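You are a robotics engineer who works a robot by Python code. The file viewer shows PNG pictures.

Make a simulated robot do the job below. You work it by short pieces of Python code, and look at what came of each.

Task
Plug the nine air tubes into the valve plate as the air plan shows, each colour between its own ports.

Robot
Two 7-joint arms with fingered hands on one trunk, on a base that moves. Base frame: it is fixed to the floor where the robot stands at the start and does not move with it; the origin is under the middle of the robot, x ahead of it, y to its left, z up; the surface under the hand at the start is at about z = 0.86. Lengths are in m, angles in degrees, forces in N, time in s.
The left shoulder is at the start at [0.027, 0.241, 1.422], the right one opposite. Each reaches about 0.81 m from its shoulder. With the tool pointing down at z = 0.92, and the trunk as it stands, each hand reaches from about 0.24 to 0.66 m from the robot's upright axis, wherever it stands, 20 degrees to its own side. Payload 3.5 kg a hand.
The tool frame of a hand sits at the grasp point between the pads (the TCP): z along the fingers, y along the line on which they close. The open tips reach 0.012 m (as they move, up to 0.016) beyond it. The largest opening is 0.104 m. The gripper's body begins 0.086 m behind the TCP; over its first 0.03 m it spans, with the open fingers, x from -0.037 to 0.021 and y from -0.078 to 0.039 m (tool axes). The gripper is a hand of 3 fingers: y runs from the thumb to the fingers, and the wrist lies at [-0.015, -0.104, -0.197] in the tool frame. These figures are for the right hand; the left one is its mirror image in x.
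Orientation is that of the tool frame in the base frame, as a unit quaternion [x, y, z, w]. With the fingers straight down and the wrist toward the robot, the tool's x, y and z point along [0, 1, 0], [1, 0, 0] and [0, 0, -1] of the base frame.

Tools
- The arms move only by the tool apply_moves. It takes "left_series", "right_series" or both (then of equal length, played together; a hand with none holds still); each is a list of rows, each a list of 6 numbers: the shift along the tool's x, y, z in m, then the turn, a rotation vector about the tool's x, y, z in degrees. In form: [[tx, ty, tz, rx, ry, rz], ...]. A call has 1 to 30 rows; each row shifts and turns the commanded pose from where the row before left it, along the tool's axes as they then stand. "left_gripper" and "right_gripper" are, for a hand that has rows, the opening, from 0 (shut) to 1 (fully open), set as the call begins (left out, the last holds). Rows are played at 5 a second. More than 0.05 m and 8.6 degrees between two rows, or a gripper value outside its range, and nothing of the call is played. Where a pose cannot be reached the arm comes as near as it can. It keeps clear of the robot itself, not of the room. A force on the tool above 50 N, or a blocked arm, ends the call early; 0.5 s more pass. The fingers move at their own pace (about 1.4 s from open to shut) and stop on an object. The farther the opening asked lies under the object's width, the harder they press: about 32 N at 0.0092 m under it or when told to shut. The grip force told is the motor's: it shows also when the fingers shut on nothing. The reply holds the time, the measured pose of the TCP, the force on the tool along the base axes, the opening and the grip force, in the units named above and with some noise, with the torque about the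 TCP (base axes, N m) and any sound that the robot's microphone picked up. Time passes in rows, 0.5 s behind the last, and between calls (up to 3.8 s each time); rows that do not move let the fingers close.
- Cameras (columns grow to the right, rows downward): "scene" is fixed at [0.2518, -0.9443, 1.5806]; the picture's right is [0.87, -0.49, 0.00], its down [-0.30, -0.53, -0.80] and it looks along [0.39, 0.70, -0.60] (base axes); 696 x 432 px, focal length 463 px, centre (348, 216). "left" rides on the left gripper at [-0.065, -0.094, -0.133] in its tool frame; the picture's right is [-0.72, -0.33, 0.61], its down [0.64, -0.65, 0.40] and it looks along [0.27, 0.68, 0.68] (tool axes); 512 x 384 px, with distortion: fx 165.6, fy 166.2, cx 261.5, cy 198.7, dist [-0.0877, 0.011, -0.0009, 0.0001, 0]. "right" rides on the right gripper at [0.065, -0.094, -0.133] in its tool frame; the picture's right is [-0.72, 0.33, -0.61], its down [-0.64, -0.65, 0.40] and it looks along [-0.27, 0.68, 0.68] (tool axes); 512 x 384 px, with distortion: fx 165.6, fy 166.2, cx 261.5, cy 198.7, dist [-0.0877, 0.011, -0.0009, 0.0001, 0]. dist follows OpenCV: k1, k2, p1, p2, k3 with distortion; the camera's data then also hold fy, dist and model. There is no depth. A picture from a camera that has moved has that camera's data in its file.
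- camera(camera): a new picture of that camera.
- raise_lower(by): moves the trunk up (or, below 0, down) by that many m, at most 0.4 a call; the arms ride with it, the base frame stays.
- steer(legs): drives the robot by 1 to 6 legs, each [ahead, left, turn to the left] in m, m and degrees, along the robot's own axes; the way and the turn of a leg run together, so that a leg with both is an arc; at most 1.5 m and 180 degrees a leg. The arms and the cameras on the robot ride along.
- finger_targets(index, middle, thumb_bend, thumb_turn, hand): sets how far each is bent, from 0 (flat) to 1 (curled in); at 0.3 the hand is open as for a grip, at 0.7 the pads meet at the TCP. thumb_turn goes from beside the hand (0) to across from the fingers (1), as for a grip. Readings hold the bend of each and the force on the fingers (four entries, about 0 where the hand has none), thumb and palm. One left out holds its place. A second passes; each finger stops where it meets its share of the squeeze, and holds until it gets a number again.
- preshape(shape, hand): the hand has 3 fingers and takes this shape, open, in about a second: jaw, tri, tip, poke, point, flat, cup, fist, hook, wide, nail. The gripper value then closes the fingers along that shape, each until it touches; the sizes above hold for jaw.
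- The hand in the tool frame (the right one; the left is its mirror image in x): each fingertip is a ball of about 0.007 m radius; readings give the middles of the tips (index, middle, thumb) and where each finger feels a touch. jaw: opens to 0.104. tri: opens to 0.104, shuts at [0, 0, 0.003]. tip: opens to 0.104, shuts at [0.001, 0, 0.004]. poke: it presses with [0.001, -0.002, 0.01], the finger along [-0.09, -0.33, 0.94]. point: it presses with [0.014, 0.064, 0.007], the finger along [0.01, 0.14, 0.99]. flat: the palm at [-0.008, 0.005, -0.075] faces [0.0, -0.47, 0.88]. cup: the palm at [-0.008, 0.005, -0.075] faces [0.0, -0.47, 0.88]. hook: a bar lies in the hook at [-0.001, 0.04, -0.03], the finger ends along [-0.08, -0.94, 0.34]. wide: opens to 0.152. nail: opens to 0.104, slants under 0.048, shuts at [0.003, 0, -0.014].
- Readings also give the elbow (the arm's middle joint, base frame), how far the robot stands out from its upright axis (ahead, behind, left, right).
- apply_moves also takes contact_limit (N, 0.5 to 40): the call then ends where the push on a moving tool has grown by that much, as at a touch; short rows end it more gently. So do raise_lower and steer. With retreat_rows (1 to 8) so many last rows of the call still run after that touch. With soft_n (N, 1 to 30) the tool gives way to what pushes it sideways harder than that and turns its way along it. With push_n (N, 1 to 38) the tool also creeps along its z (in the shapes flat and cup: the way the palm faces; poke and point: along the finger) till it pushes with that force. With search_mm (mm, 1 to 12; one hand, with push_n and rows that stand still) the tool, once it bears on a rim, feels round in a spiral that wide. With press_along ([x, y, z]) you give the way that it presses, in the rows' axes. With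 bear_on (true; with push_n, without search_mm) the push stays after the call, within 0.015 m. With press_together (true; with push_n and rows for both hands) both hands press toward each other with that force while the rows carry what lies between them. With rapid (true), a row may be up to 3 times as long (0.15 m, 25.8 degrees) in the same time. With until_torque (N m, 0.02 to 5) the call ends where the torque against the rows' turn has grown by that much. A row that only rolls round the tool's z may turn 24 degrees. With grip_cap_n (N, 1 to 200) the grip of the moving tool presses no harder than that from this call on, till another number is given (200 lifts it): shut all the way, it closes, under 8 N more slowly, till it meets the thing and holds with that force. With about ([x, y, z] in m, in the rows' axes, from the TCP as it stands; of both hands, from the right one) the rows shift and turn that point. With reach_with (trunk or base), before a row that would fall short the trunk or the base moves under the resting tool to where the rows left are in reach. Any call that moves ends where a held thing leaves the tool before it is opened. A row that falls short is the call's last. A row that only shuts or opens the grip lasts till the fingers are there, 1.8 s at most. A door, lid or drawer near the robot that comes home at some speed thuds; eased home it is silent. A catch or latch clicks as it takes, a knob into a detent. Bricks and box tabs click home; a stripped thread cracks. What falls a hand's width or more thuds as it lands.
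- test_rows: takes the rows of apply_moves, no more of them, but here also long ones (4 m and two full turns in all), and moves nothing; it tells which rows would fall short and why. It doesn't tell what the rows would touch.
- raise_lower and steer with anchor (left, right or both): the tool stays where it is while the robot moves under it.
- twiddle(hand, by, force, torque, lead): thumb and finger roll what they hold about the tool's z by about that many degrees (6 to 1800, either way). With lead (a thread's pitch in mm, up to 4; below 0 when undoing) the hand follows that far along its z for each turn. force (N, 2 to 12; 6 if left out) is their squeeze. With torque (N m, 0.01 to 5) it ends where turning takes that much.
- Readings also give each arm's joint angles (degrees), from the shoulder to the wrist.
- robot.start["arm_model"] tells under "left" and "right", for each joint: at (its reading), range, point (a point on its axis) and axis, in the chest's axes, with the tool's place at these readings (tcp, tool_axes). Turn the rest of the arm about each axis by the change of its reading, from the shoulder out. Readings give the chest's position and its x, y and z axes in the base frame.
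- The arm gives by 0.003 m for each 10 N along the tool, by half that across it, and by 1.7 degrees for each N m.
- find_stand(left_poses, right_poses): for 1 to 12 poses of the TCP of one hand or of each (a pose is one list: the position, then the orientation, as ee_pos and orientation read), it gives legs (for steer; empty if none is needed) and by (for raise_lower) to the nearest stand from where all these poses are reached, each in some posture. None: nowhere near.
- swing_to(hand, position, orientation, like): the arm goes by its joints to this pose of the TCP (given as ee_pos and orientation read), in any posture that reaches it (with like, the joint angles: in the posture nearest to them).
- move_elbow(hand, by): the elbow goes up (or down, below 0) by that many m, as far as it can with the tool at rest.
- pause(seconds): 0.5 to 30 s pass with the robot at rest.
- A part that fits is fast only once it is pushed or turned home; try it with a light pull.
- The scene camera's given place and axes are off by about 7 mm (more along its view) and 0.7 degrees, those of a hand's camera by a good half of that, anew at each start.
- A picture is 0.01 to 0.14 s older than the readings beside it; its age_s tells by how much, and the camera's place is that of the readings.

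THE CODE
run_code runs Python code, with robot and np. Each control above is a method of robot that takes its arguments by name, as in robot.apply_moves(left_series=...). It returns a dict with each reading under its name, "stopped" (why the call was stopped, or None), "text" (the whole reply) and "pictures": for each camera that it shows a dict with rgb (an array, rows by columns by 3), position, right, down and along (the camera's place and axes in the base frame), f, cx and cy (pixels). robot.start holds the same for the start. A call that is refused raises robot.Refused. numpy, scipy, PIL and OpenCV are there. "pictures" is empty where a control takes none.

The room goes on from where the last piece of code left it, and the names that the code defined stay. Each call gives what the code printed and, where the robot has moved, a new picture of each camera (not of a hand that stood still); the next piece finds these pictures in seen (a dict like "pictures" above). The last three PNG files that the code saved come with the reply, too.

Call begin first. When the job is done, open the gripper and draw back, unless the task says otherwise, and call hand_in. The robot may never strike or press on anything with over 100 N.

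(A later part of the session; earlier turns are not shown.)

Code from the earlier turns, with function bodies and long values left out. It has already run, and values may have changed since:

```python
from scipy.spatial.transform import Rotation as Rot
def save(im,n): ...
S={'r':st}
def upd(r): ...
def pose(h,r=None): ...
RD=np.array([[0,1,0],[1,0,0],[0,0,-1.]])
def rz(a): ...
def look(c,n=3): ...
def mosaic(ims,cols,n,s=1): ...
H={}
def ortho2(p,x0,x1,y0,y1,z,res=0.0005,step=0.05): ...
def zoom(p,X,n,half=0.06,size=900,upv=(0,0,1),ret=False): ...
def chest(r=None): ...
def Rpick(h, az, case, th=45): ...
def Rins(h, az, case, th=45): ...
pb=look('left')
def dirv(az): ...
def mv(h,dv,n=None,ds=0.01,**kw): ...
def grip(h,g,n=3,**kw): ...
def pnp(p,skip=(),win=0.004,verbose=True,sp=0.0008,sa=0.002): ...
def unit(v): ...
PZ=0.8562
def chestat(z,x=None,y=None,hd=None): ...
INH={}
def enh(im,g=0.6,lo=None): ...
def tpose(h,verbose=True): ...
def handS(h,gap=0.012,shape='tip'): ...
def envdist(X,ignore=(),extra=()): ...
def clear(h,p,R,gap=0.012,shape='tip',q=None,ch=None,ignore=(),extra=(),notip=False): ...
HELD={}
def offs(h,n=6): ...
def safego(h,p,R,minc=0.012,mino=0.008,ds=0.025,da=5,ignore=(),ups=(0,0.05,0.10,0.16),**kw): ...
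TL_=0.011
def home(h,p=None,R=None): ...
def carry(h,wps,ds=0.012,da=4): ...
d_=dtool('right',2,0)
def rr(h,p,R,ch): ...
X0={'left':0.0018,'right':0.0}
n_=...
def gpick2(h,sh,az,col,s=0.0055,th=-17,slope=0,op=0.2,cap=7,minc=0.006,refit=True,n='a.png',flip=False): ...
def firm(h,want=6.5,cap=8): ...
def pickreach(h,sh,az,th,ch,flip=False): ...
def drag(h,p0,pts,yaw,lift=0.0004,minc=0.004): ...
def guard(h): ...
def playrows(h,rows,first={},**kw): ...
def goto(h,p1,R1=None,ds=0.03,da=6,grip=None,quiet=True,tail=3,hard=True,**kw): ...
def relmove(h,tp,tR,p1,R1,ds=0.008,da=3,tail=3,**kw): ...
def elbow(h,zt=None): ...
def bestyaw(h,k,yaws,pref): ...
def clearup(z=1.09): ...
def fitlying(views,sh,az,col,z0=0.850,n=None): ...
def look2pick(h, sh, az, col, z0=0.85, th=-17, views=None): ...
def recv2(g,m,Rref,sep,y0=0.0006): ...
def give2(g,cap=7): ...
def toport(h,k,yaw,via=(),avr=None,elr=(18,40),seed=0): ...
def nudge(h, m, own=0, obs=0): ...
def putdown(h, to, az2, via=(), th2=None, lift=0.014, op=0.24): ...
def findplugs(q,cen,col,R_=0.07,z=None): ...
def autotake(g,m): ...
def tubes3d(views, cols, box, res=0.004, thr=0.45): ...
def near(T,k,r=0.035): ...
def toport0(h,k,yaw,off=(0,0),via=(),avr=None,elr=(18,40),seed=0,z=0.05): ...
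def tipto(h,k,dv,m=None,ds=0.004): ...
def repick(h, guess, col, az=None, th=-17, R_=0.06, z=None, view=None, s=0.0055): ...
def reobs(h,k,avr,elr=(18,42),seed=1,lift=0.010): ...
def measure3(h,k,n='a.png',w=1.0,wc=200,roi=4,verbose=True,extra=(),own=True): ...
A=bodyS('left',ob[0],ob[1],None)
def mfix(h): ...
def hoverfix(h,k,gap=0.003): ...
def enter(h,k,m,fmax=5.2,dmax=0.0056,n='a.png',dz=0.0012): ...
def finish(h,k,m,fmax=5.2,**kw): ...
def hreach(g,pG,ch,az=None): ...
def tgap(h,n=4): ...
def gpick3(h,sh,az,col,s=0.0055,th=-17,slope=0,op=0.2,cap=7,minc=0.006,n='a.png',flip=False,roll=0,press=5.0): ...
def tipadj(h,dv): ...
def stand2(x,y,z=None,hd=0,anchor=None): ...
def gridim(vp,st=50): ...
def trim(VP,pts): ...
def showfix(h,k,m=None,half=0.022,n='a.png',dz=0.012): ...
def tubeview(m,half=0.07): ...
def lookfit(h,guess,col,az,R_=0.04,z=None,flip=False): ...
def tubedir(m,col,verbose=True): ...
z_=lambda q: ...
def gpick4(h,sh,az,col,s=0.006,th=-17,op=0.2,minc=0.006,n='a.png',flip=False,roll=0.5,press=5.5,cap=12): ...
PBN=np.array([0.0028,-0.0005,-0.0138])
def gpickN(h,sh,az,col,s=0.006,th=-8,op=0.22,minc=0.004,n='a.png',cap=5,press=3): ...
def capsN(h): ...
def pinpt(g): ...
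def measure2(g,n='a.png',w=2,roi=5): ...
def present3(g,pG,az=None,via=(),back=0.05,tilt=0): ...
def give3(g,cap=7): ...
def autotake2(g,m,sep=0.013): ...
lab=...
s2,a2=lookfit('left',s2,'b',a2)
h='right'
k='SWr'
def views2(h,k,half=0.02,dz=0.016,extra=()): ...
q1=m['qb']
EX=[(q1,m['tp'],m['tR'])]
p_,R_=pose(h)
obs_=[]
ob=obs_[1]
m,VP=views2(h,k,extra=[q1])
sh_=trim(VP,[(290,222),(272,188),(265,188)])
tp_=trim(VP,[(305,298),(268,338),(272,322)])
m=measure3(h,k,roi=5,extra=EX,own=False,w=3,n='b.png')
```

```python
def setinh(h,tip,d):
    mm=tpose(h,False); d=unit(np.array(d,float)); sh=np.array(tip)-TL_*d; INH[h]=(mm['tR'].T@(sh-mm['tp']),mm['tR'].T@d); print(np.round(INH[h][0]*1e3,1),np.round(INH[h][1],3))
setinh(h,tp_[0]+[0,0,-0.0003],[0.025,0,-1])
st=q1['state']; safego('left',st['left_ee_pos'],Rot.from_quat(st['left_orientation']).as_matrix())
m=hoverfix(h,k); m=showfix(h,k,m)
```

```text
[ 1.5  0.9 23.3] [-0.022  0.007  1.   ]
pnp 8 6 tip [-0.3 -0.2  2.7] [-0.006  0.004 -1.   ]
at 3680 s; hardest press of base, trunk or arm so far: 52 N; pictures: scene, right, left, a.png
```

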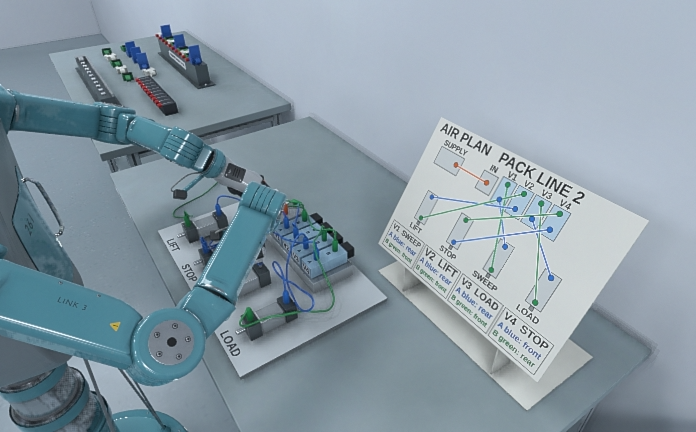

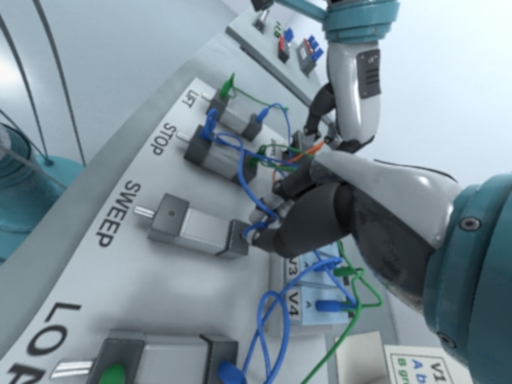

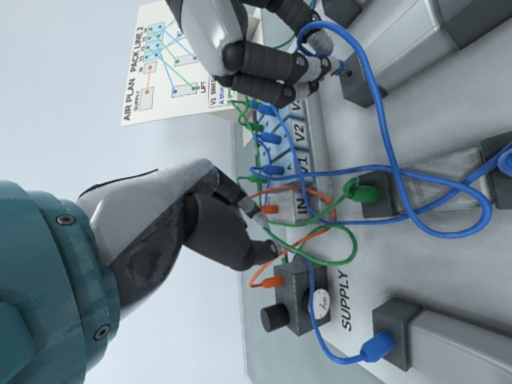

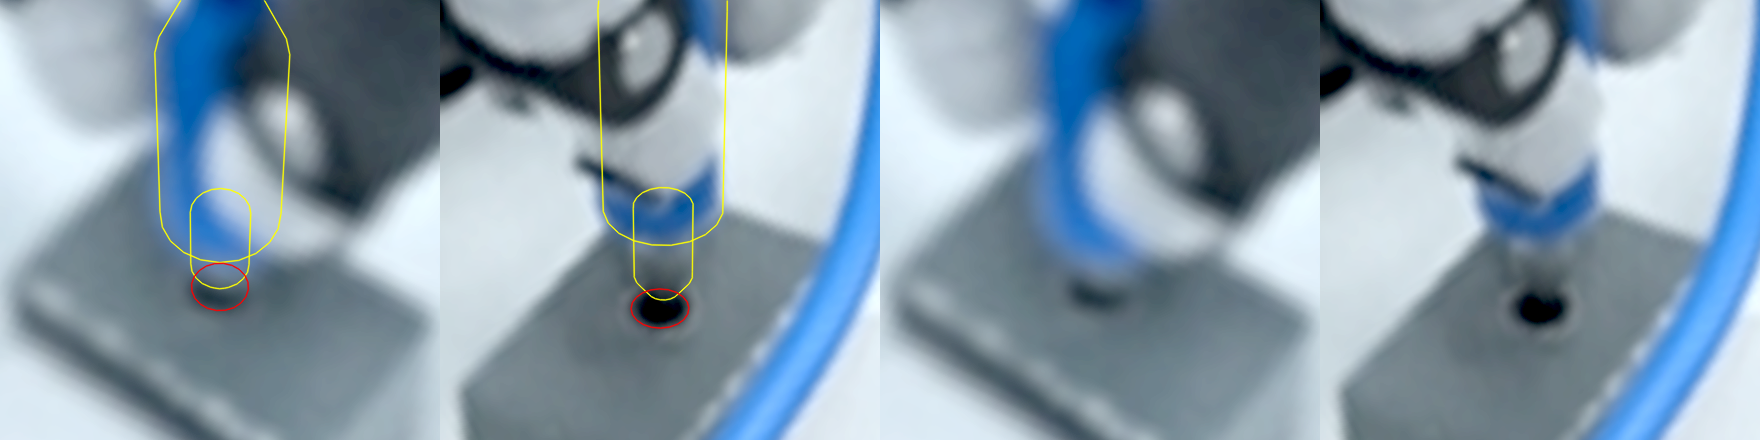

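```python
m=finish(h,k,m,yaw=75)
```

```text
[-0.2, -0.2, 1.6] F-0.0 | [-0.6, 0.2, 0.5] F-0.2 | [-0.6, 0.4, 0.6] F0.0 | [0.9, 0.7, 0.6] F0.2 | [-0.0, -0.5, -1.1] F-0.1 | [0.1, -0.4, -1.8] F0.2 | [0.8, 0.7, -2.9] F2.2 | [0.1, 0.8, -3.6] F3.7 | [0.2, 0.6, -3.9] F3.5 | [-0.4, 0.7, -5.0] F3.5 | [-0.2, 0.6, -5.7] F4.7 [] 
tips=[[0.0087, 0.0069, 0.0038], [-0.0079, 0.0081, 0.0047], [0.0007, -0.0108, 0.0031]] ff=[5.7, 9.4, 0.0, 0.0, 7.4, 0.0] g=7.1 w=0.0031 F=[1.6, 1.9, 3.9] [-0.1  0.2 11.1]
at [0.3 0.5 0.3] [0.1, 0.0, 0.0, 0.1, 0.0, 0.1]
tips=[[0.0103, 0.0077, 0.006], [-0.0093, 0.0062, 0.0043], [-0.0014, -0.0113, 0.0024]] ff=[5.3, 1.4, 0.0, 0.1, 6.6, 0.0] g=5.2 w=0.0001 F=[0.0, 0.2, 1.5] [ 1.   0.3 11.9]
[0.2, 0.6, 26.6] F[-0.4, 0.8, 0.3] c[1.1, 0.8, 11.0] | [0.4, -0.2, 26.1] F[-0.1, -0.2, 3.4] c[1.1, 0.8, 11.0] | [0.2, -0.3, 25.7] F[0.2, -0.5, 5.0] c[1.0, 2.2, 10.9] | [0.4, 0.0, 25.3] F[-0.8, -0.4, 8.2] c[1.0, 2.2, 10.9] | [0.6, 0.3, 24.7] F[-2.3, -1.5, 12.5] c[0.9, 2.3, 11.0] | [0.2, -0.4, 23.8] F[-1.9, -0.8, 14.1] c[0.9, 2.1, 11.0] | [0.1, -0.4, 23.5] F[-2.6, -1.6, 15.6] c[0.4, 3.2, 11.0] | [-0.0, -0.4, 22.3] F[-2.7, -2.6, 18.3] c[0.4, 3.2, 11.0] | [-0.6, -1.0, 18.6] F[-1.0, -2.6, 14.6] c[0.2, 2.2, 11.0]
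SNAP tips=[[0.0103, 0.0066, 0.005], [-0.0106, 0.0039, 0.0017], [-0.0018, -0.0086, 0.0031]] ff=[11.5, 7.6, 0.1, 0.1, 17.1, 0.0] g=14.3 w=0.0002 F=[-1.0, -2.6, 14.6]
shift None [0.4499, -0.2096, 0.9875] tips=[[0.0088, 0.0201, 0.0041], [-0.0082, 0.0204, 0.004], [-0.0007, -0.0203, 0.0031]] ff=[0.0, 0.0, 0.1, 0.0, 0.0, 0.0] g=0.1 w=0.0256 F=[0.1, 0.5, 0.4] []
at 3709 s; hardest press of base, trunk or arm so far: 52 N; pictures: scene, right, b.png, a.png
```

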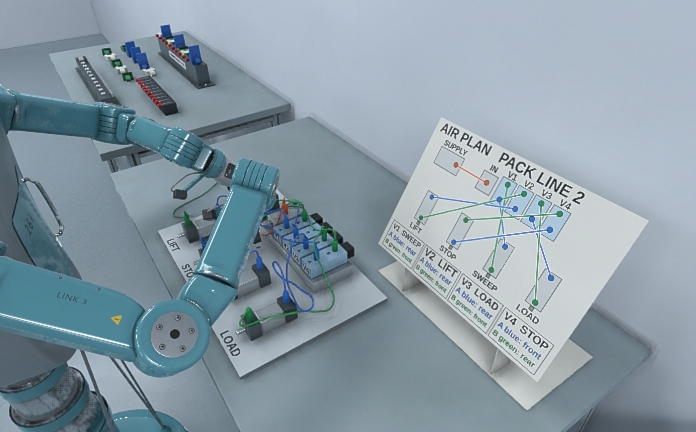

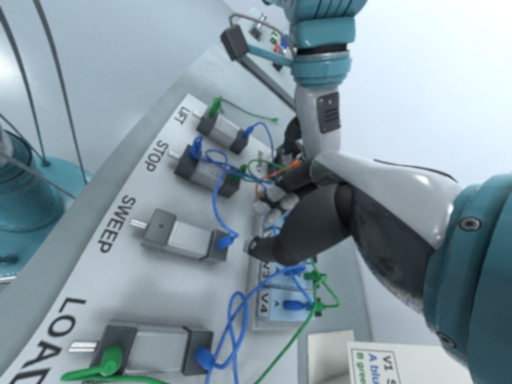

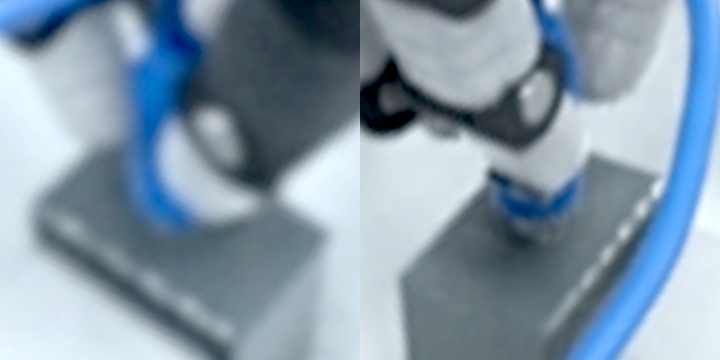

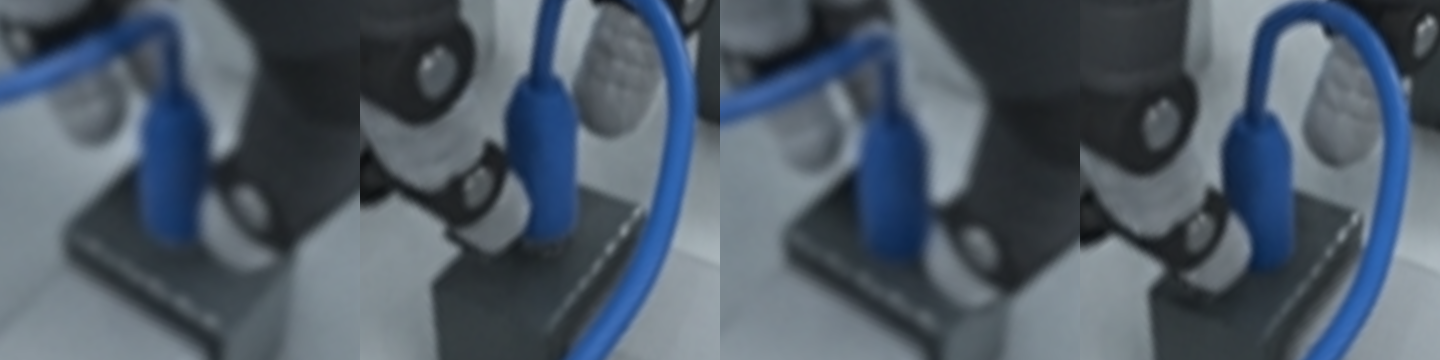

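```python
clearup(1.10)
home('left',[0.47,0.10,1.10],Rins('left',-90,2,60))
home('right',[0.50,-0.22,1.12],Rins('right',90,2,60))
stand2(0.02,-0.02,1.26,0)
ql=pnp(look('left',3))[0]; qr=pnp(look('right',3))[0]; qs=look('scene',3)
c=[0.53,-0.08,0.92]
save(enh(zoom(ql,c,None,0.17,1100)['rgb'],0.8),'a.png'); save(enh(zoom(qr,c,None,0.17,1100)['rgb'],0.8),'b.png'); save(enh(zoom(qs,c,None,0.17,1000)['rgb'],0.8),'c.png')
```

```text
steer None [0.0249, -0.0234, -1.0]
[0.0541, -0.0233, 1.2608] [0.5321, 0.2078, 1.103] [0.5609, -0.1119, 1.1215]
pnp left 6/7 res 0.05 tcp shift mm [-0.02 -0.07 -0.16] rot [ 0.02 -0.   -0.03]
pnp right 7/8 res 0.08 tcp shift mm [ 0.36  0.14 -1.32] rot [-0.04 -0.01  0.01]
at 3722 s; hardest press of base, trunk or arm so far: 52 N; pictures: scene, right, left, a.png, b.png, c.png
```

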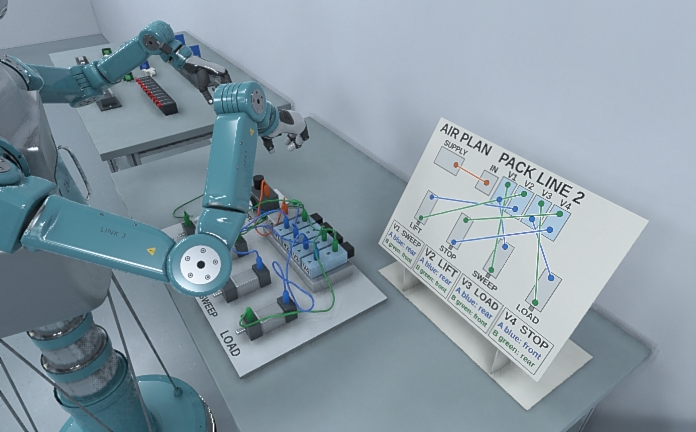

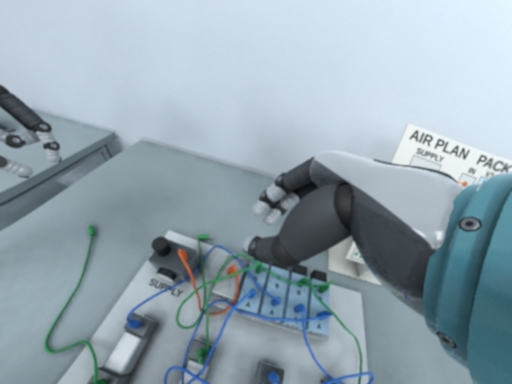

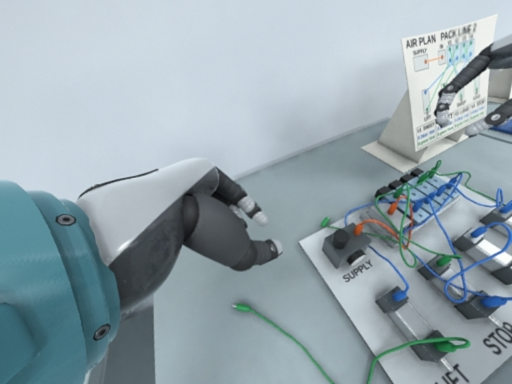

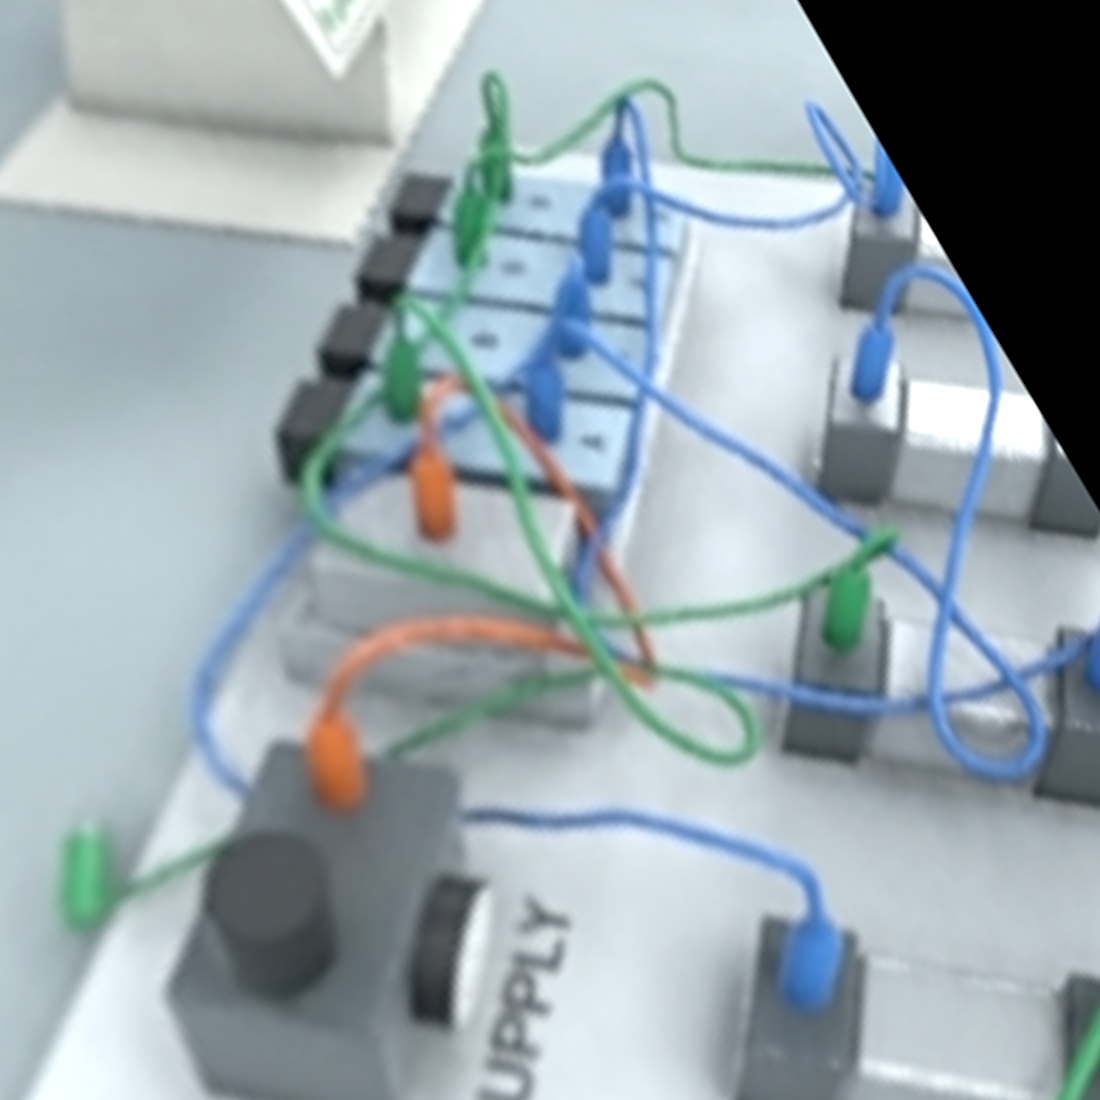

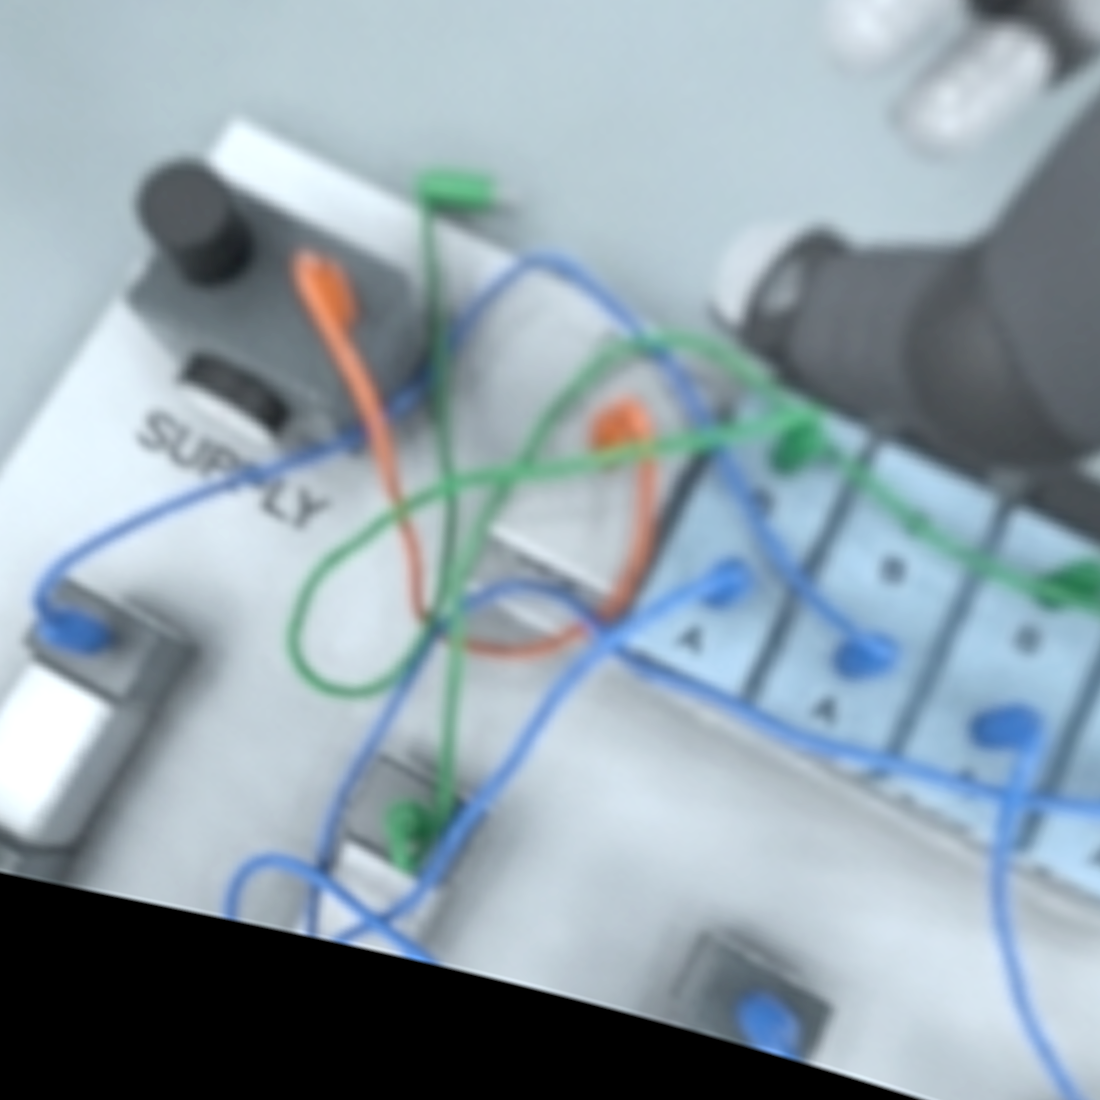

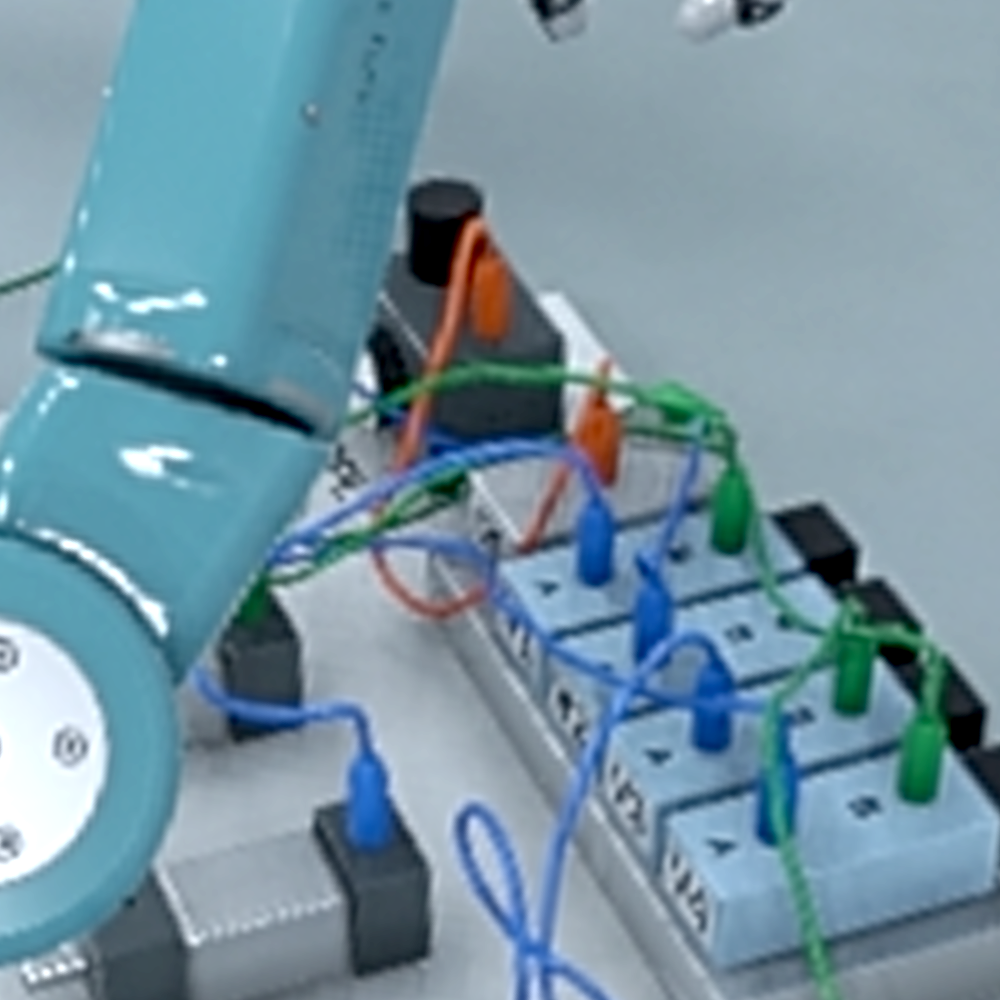

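```python
safego('right',[0.52,-0.24,1.12],pose('right')[1])
stand2(0.05,-0.08,1.23,0)
h='left'; R=rz(-45)@RD
upd(robot.preshape(shape='tip',hand=h)); grip(h,0.0,4,grip_cap_n=4)
safego(h,[0.68,0.0,0.95],R)
qa=pnp(look('left',3))[0]
save(ortho2(qa,0.56,0.74,-0.08,0.14,0.856,0.00025,0.02),'a.png')
T=tubes3d([qa,ql,qr],['b','g'],((0.58,0.70),(-0.08,0.08),(0.85,0.94)),res=0.002)
for col in T:
    X=T[col]; sel=[]
    for x in X:
        if all(np.linalg.norm(x-y)>0.012 for y in sel): sel.append(x)
    print(col,np.round(sel,3).tolist())
```

```text
steer None [0.0465, -0.0794, -1.2]
trunk None
[0.0868, -0.0803, 1.2306] [0.5557, 0.1519, 1.0738] [0.544, -0.2974, 1.0906]
pnp: few 0
b []
g [[0.604, -0.072, 0.928], [0.608, -0.08, 0.92], [0.624, 0.038, 0.882], [0.626, 0.038, 0.862], [0.63, 0.044, 0.872], [0.632, 0.032, 0.872], [0.632, 0.042, 0.852], [0.636, 0.032, 0.858], [0.636, 0.048, 0.862], [0.64, 0.024, 0.866], [0.642, 0.038, 0.868], [0.644, 0.02, 0.854], [0.644, 0.04, 0.852], [0.65, 0.03, 0.858]]
at 3738 s; hardest press of base, trunk or arm so far: 52 N; pictures: scene, right, left, a.png
```

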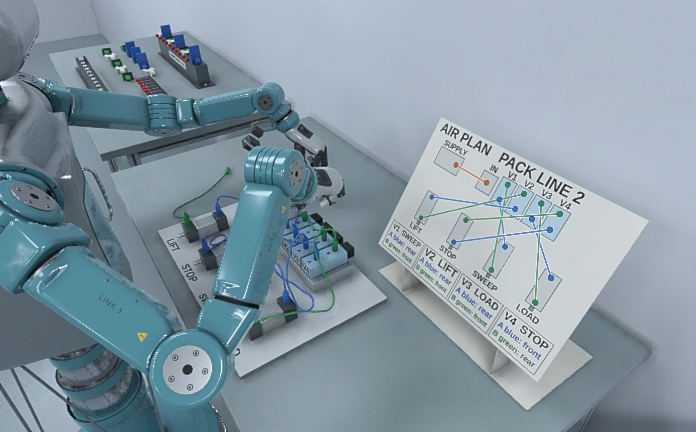

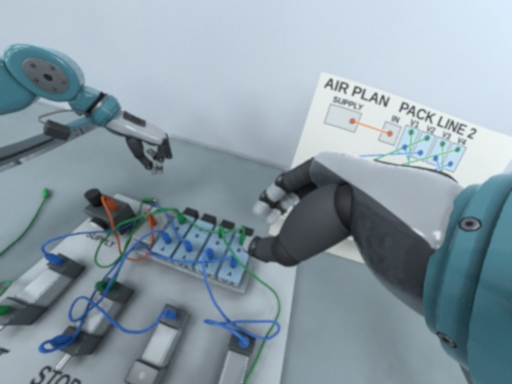

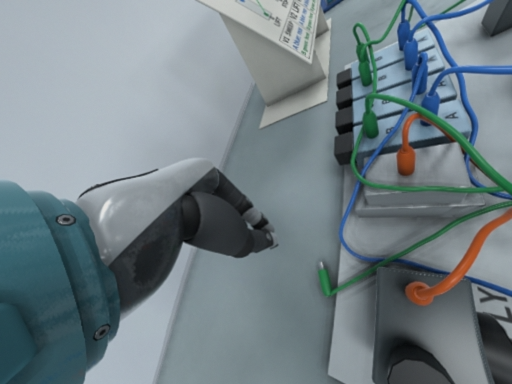

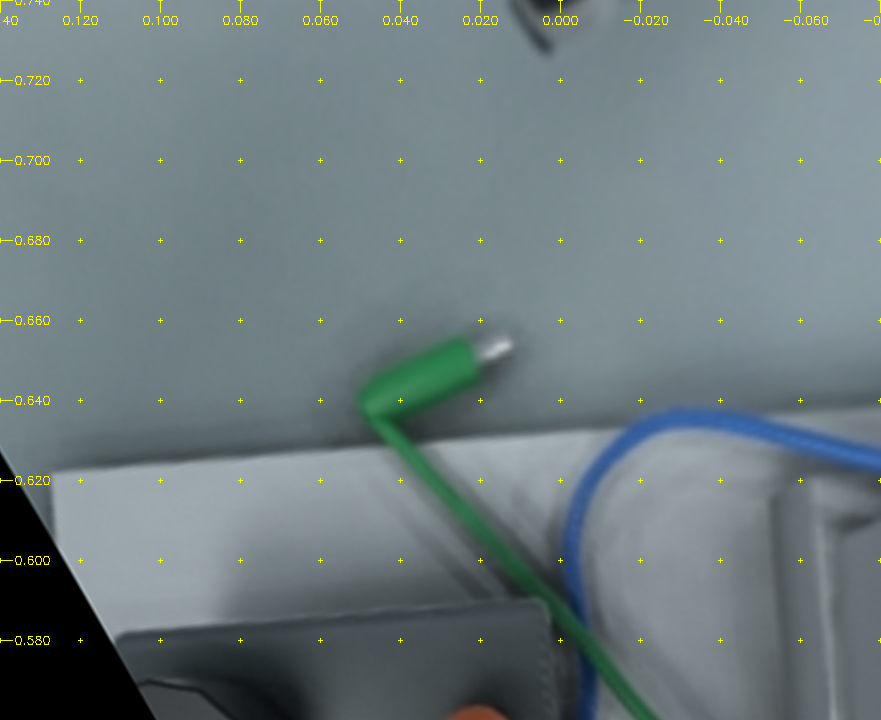

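```python
for yaw in(-90,-80,-70):
    R=rz(yaw)@RD; print(yaw,[(clear('left',np.r_[p,0.8636],R,0.0,'tip'),rr('left',np.r_[p,0.8636],R,chest())) for p in((0.644,-0.008),(0.643,0.02),(0.69,0.05))])
R=rz(-80)@RD; off=R@[X0[h],-0.001,0]
p=np.r_[0.645,-0.012,0.8636]-off; safego(h,p+[0,0,0.035],R,minc=0.004)
m=tpose(h,False); relmove(h,m['tp'],m['tR'],p+[0,0,0.012],R)
m=tpose(h,False); ims=[zoom(m['qa'],[0.645,0.02,0.856],None,0.05,500)['rgb']]
r=relmove(h,m['tp'],m['tR'],p,R,ds=0.004,contact_limit=4); print(r['stopped'],r[h+'_force'])
m=tpose(h,False); print(m['tp'],m['qa']['npnp'])
ims.append(zoom(m['qa'],[0.645,0.02,0.856],None,0.05,500)['rgb']); mosaic(ims,3,'a.png')
```

```text
-90 [((2.6, 'tip', 'table'), 25), ((2.6, 'tip', 'table'), 29), ((2.6, 'tip', 'table'), -1)]
-80 [((2.6, 'tip', 'table'), 34), ((2.6, 'tip', 'table'), 37), ((2.6, 'tip', 'table'), -1)]
-70 [((2.6, 'tip', 'table'), 37), ((2.6, 'tip', 'table'), 40), ((2.6, 'tip', 'table'), 12)]
None [-0.2, 0.5, 0.9]
[ 0.6436 -0.0139  0.8627] 2
at 3748 s; hardest press of base, trunk or arm so far: 52 N; pictures: scene, left, a.png
```

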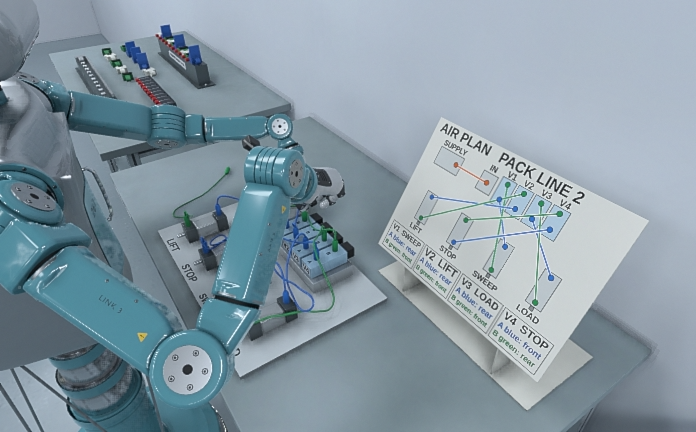

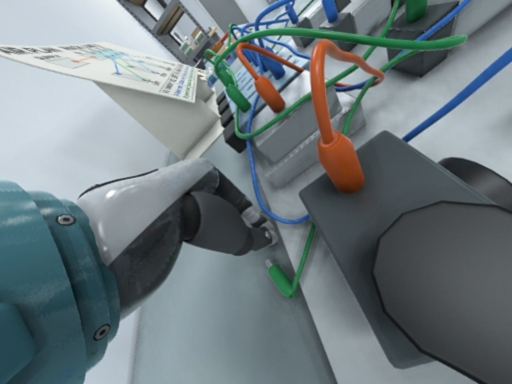

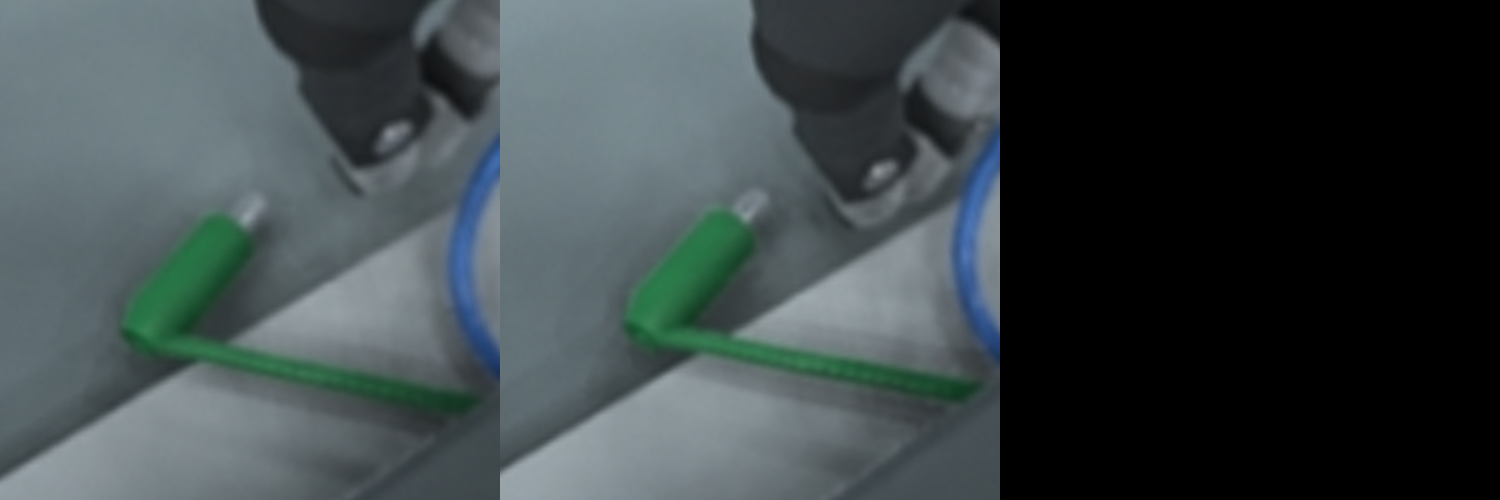

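```python
ims=[]
def pushto(p1,yaw,z=0.8636):
    R=rz(yaw)@RD; off=R@[X0[h],-0.001,0]
    m=tpose(h,False); r=relmove(h,m['tp'],m['tR'],np.r_[p1,z]-off,R,ds=0.005,da=2,contact_limit=5,tail=1); print(r['stopped'],r[h+'_force'],r[h+'_ee_pos'])
    m=tpose(h,False); ims.append(ortho2(m['qa'],0.61,0.73,-0.01,0.11,0.856,0.00024,0.02))
    return not r['stopped']
for p1,yw in(((0.6415,0.010),-80),((0.640,0.028),-80),((0.652,0.040),-75)):
    if not pushto(p1,yw): break
mosaic(ims,3,'a.png')
```

```text
None [0.7, 0.1, -0.5] [0.6403, 0.0087, 0.864]
None [0.1, 0.1, -0.3] [0.6392, 0.0266, 0.8655]
None [0.4, -0.1, 0.7] [0.651, 0.0383, 0.8643]
at 3762 s; hardest press of base, trunk or arm so far: 52 N; pictures: scene, left, a.png
```

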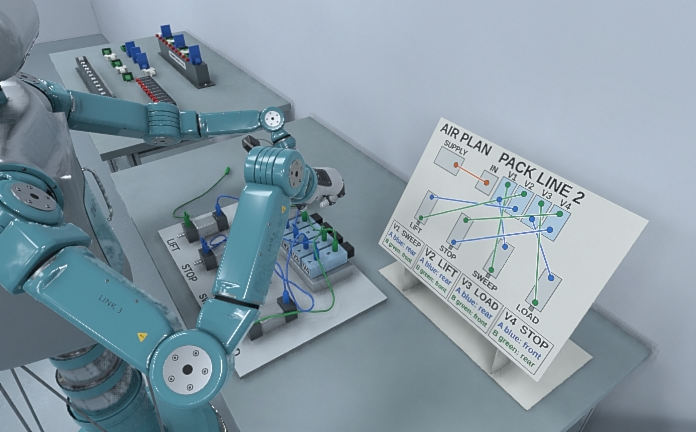

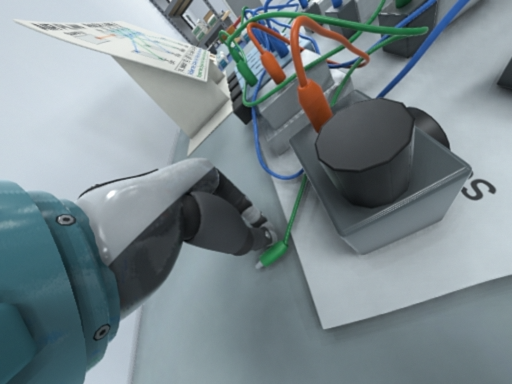

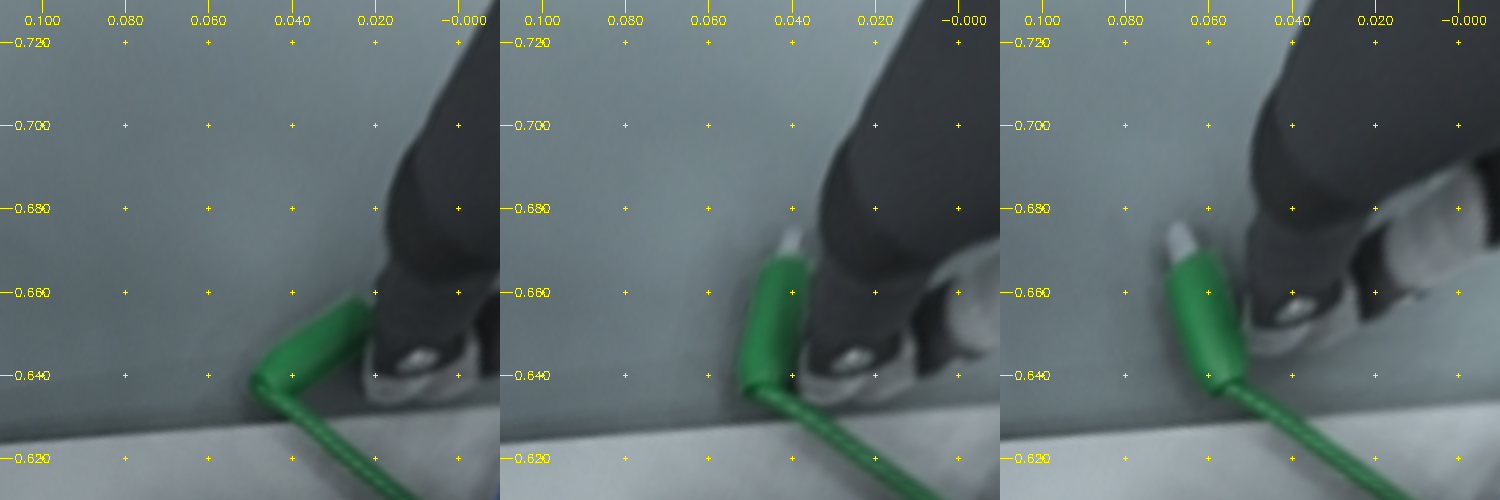

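```python
mv(h,[0.001,-0.006,0]); mv(h,[0,0,0.07])
for b in((0.047,-0.08),(0.06,-0.05),(0.06,0.0),(0.07,-0.05)):
    for z in (1.22,1.25):
        ch=chestat(z,b[0],b[1],0); print(b,z,pickreach('left',[0.666,0.064],17,-8,ch),hreach('left',[0.52,-0.05,1.06],ch))
s2,a2=lookfit('left',[0.666,0.064,PZ],'g',17)
R=Rpick(h,a2,2,-8); pb=PBN*[-1,1,1]+[X0[h],0,0]; p=s2+[0,0,0.0012]-0.0055*dirv(a2)-R@pb
A,lab=handS(h,0.02,'tip'); X=p+A[:,:3]@R.T; d_,n_=envdist(X); d_=d_-A[:,3]
for l in sorted(set(lab)): i=np.argmin(np.where(lab==l,d_,9)); print(l,round(d_[i]*1e3,1),n_[i])
```

```text
(0.047, -0.08) 1.22 -1 (37, 39, 39)
(0.047, -0.08) 1.25 -1 (43, 41, 40)
(0.06, -0.05) 1.22 24 (34, 34, 35)
(0.06, -0.05) 1.25 -1 (36, 36, 35)
(0.06, 0.0) 1.22 17 (35, 32, 34)
(0.06, 0.0) 1.25 -1 (41, 34, 34)
(0.07, -0.05) 1.22 34 (32, 32, 32)
(0.07, -0.05) 1.25 -1 (37, 33, 32)
no path [(0, np.float64(0.055), 0.316, np.float64(0.039), 'table'), (0, np.float64(0.055), 0.314, np.float64(0.04), 'table'), (0.05, np.float64(0.055), 0.288, np.float64(0.039), 'table'), (0.1, np.float64(0.055), 0.287, np.float64(0.039), 'table'), (0.16, np.float64(0.055), 0.287, np.float64(0.039), 'table')]
Traceback (most recent call last):
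  File "code359", line 5, in <module>
    s2,a2=lookfit('left',[0.666,0.064,PZ],'g',17)
          ~~~~~~~^^^^^^^^^^^^^^^^^^^^^^^^^^^^^^^^
  File "code281", line 6, in lookfit
    safego(h,p,R); view=tpose(h,False)['qa']
    ~~~~~~^^^^^^^
  File "code71", line 33, in safego
    print('no path',best); raise Stop('no path')
                           ^^^^^^^^^^^^^^^^^^^^^
Stop: no path
at 3770 s; hardest press of base, trunk or arm so far: 52 N; pictures: scene, left
```

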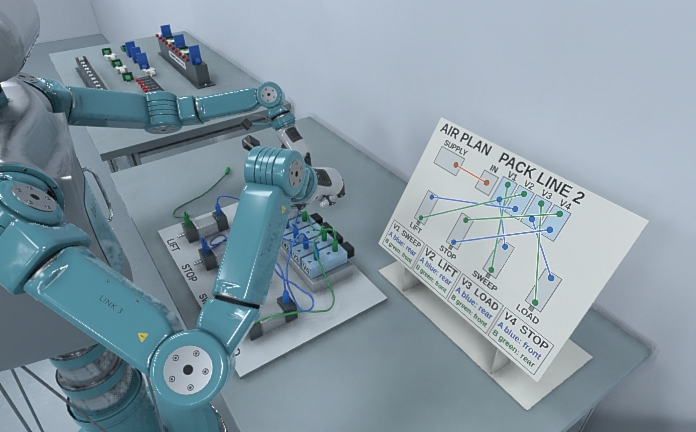

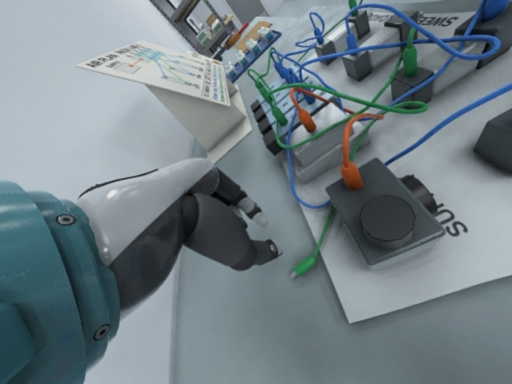

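```python
for b in((0.05,-0.08),(0.05,-0.03),(0.06,-0.05),(0.04,0.0)):
    for hd in(-10,-15,-22):
      for z in (1.23,):
        ch=chestat(z,b[0],b[1],hd); print(b,hd,z,pickreach('left',[0.666,0.064],17,-8,ch),rr('left',np.array([0.69,0.05,0.92]),Rpick('left',17,2,-12),ch),hreach('left',[0.52,-0.05,1.06],ch))
print(S['r']['stands out'] if 'stands out' in S['r'] else [k for k in S['r']])
```

```text
(0.05, -0.08) -10 1.23 40 27 (29, 35, 37)
(0.05, -0.08) -15 1.23 41 43 (25, 28, 30)
(0.05, -0.08) -22 1.23 53 49 (20, 20, 22)
(0.05, -0.03) -10 1.23 42 27 (29, 41, 41)
(0.05, -0.03) -15 1.23 43 41 (25, 35, 37)
(0.05, -0.03) -22 1.23 45 37 (20, 26, 27)
(0.06, -0.05) -10 1.23 42 34 (27, 39, 42)
(0.06, -0.05) -15 1.23 43 41 (23, 33, 35)
(0.06, -0.05) -22 1.23 45 37 (18, 25, 26)
(0.04, 0.0) -10 1.23 37 -1 (32, 44, 40)
(0.04, 0.0) -15 1.23 44 35 (28, 37, 39)
(0.04, 0.0) -22 1.23 45 37 (22, 28, 29)
[0.647, 0.24, 0.392, 0.536]
at 3770 s; hardest press of base, trunk or arm so far: 52 N; pictures: none, as the robot has not moved
```

```python
goto('left',[0.62,0.08,1.05],pose('left')[1])
safego('right',[0.52,-0.17,1.14],Rins('right',90,2,60))
stand2(0.052,-0.04,1.23,-12)
s2,a2=lookfit('left',[0.666,0.064,PZ],'g',17)
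R=Rpick(h,a2,2,-8); pb=PBN*[-1,1,1]+[X0[h],0,0]; p=s2+[0,0,0.0012]-0.0055*dirv(a2)-R@pb
A,lab=handS(h,0.02,'tip'); X=p+A[:,:3]@R.T; d_,n_=envdist(X); d_=d_-A[:,3]
for l in sorted(set(lab)): i=np.argmin(np.where(lab==l,d_,9)); print(l,round(d_[i]*1e3,1),n_[i])
```

```text
steer None [0.0514, -0.0411, -0.8]
steer None [0.0499, -0.0395, -11.6]
[0.0918, -0.0471, 1.2295] [0.6459, 0.008, 1.0489] [0.5006, -0.2164, 1.1403]
pnp 0 [([0.664, 0.063, 0.856], 19, 378)]
[0.6654 0.0634 0.8562] 18.1 0.13
cam 46.2 knob
f 1.5 table
palm 69.8 knob
tip -17.3 table
wrist 84.4 knob
at 3779 s; hardest press of base, trunk or arm so far: 52 N; pictures: scene, right, left, b.png
```

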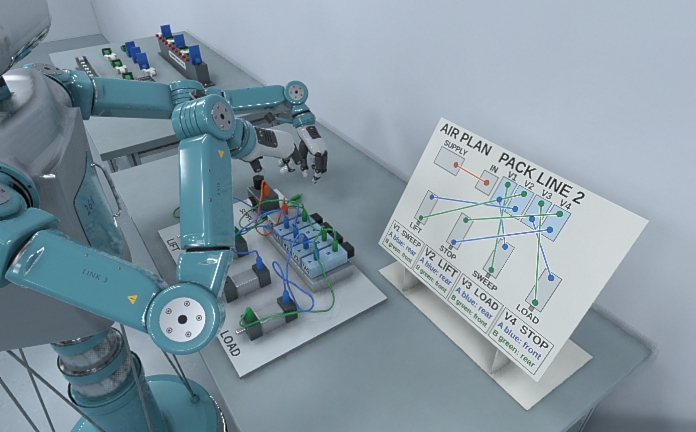

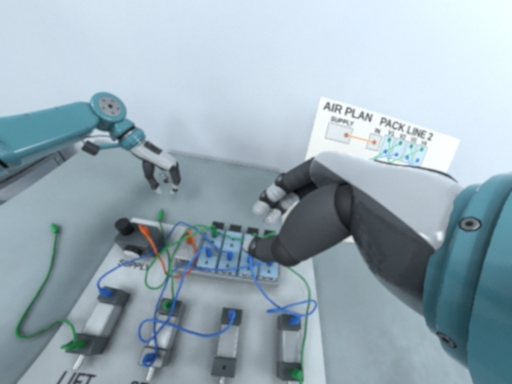

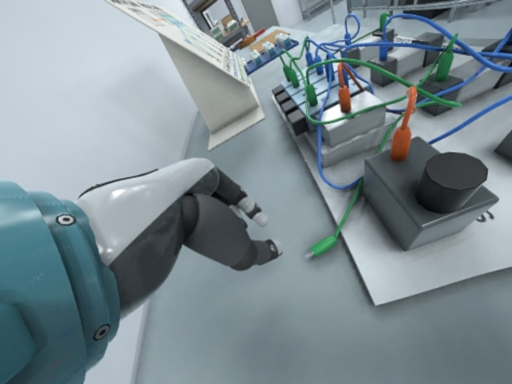

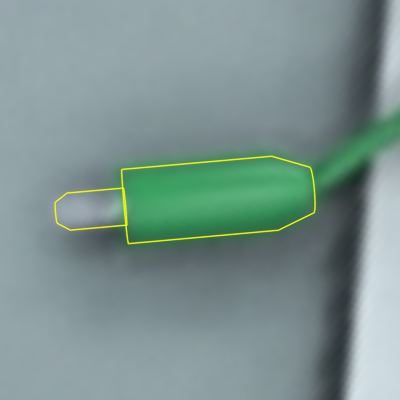

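```python
gpickN(h,s2,a2,'g',s=0.0055,th=-8); HELD[h]['s']=0.0055
grip(h,0.0,3,grip_cap_n=7); offs(h)
```

```text
[[-0.0031, 0.0188, -0.0139], [0.0085, -0.0039, -0.0472], [-0.0023, -0.0184, -0.0153]]
touch True [1.4 0.6 0.3] [1.2, 0.0, 0.0, 0.0, 3.0, 0.0] [0.6, 0.4, 5.0] [[-0.0007, 0.019, -0.0072], None, [0.0015, -0.021, -0.0073]]
closed tips=[[-0.0026, 0.0098, -0.0133], [0.0087, -0.0039, -0.0546], [-0.0026, -0.0132, -0.0159]] ff=[7.0, 0.0, 0.0, 0.0, 5.5, 0.0] g=5.5 w=0.0091 F=[-1.3, -0.2, 2.7] [[-0.0028, 0.0073, -0.0117], None, [-0.0023, -0.0068, -0.0144]]
tips=[[-0.0026, 0.0098, -0.0133], [0.0088, -0.0034, -0.0574], [-0.0026, -0.0132, -0.0159]] ff=[4.1, 0.1, 0.0, 0.1, 4.2, 0.0] g=4.8 w=0.0084 F=[0.1, 0.4, 0.5] [[-0.0031, 0.0049, -0.0138], None, [-0.0039, -0.007, -0.0154]]
contact offset mm (index,thumb) [-0.4  0.7] plug offset ~0.2 gap 23.0 Tn [-14.  -15.4] Cn [-13.5 -16.1] Ty [ 5.4 -7.2] [4.2, 0.0, 0.0, 0.0, 4.1, 0.1]
contact offset mm (index,thumb) [-0.8  0.8] plug offset ~0.1 gap 23.0 Tn [-14.3 -15.3] Cn [-13.5 -16.1] Ty [ 4.9 -7.9] [6.4, 0.1, 0.0, 0.1, 6.4, 0.0]
at 3798 s; hardest press of base, trunk or arm so far: 52 N; pictures: scene, left, a.png
```

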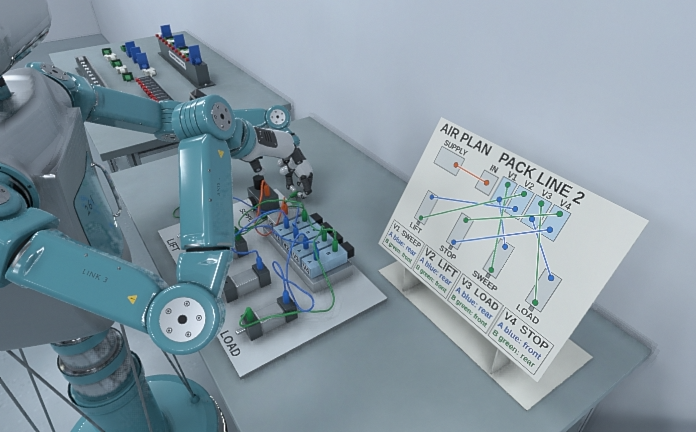

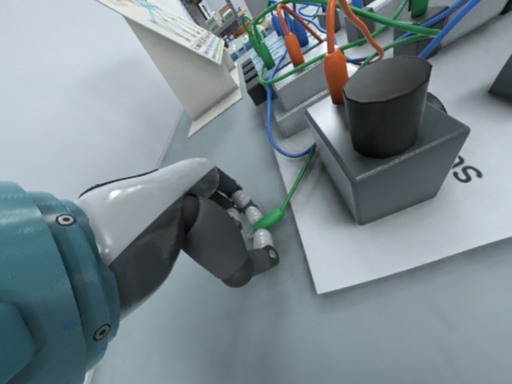

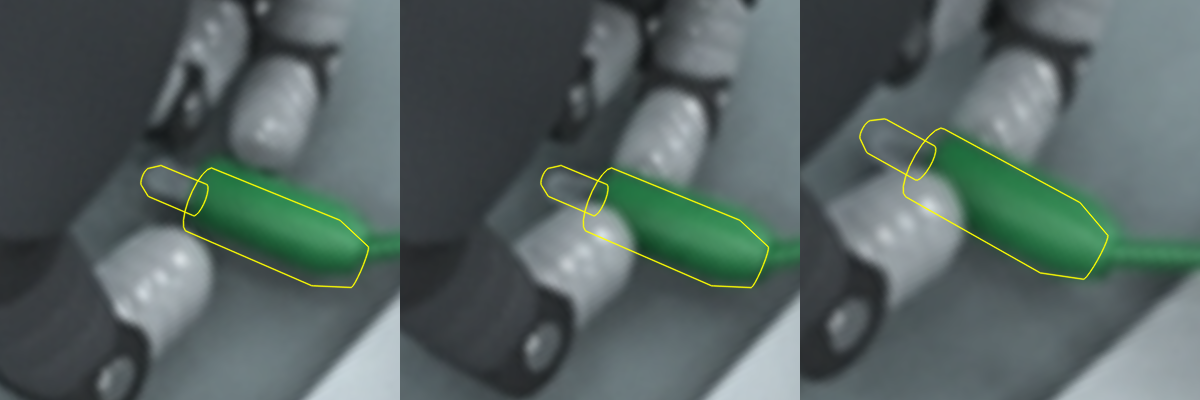

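```python
g='left'
carry(g,[([0.66,0.05,0.90],Rins(g,-160,2,82)),([0.655,0.0,0.94],Rins(g,-150,2,80)),([0.63,-0.02,1.0],Rins(g,-135,2,72))],ds=0.008,da=3)
offs(g,3)
qr=pnp(look('right',2),verbose=False)[0]; qs=look('scene',2); ql=pnp(look('left',2),verbose=False)[0]
mosaic([enh(zoom(q,[0.54,-0.04,0.94],None,0.13,650)['rgb'],0.8) for q in(qr,qs,ql)],3,'a.png')
```

```text
carried [6.5, 0.1, 0.0, 0.0, 6.4, 0.0] [-0.3, -0.3, 0.1]
contact offset mm (index,thumb) [-1.2  0.9] plug offset ~-0.3 gap 22.9 Tn [-14.7 -15.3] Cn [-13.5 -16.2] Ty [ 5.1 -7.1] [6.4, 0.0, 0.0, 0.0, 6.4, 0.0]
at 3805 s; hardest press of base, trunk or arm so far: 52 N; pictures: scene, left, a.png
```

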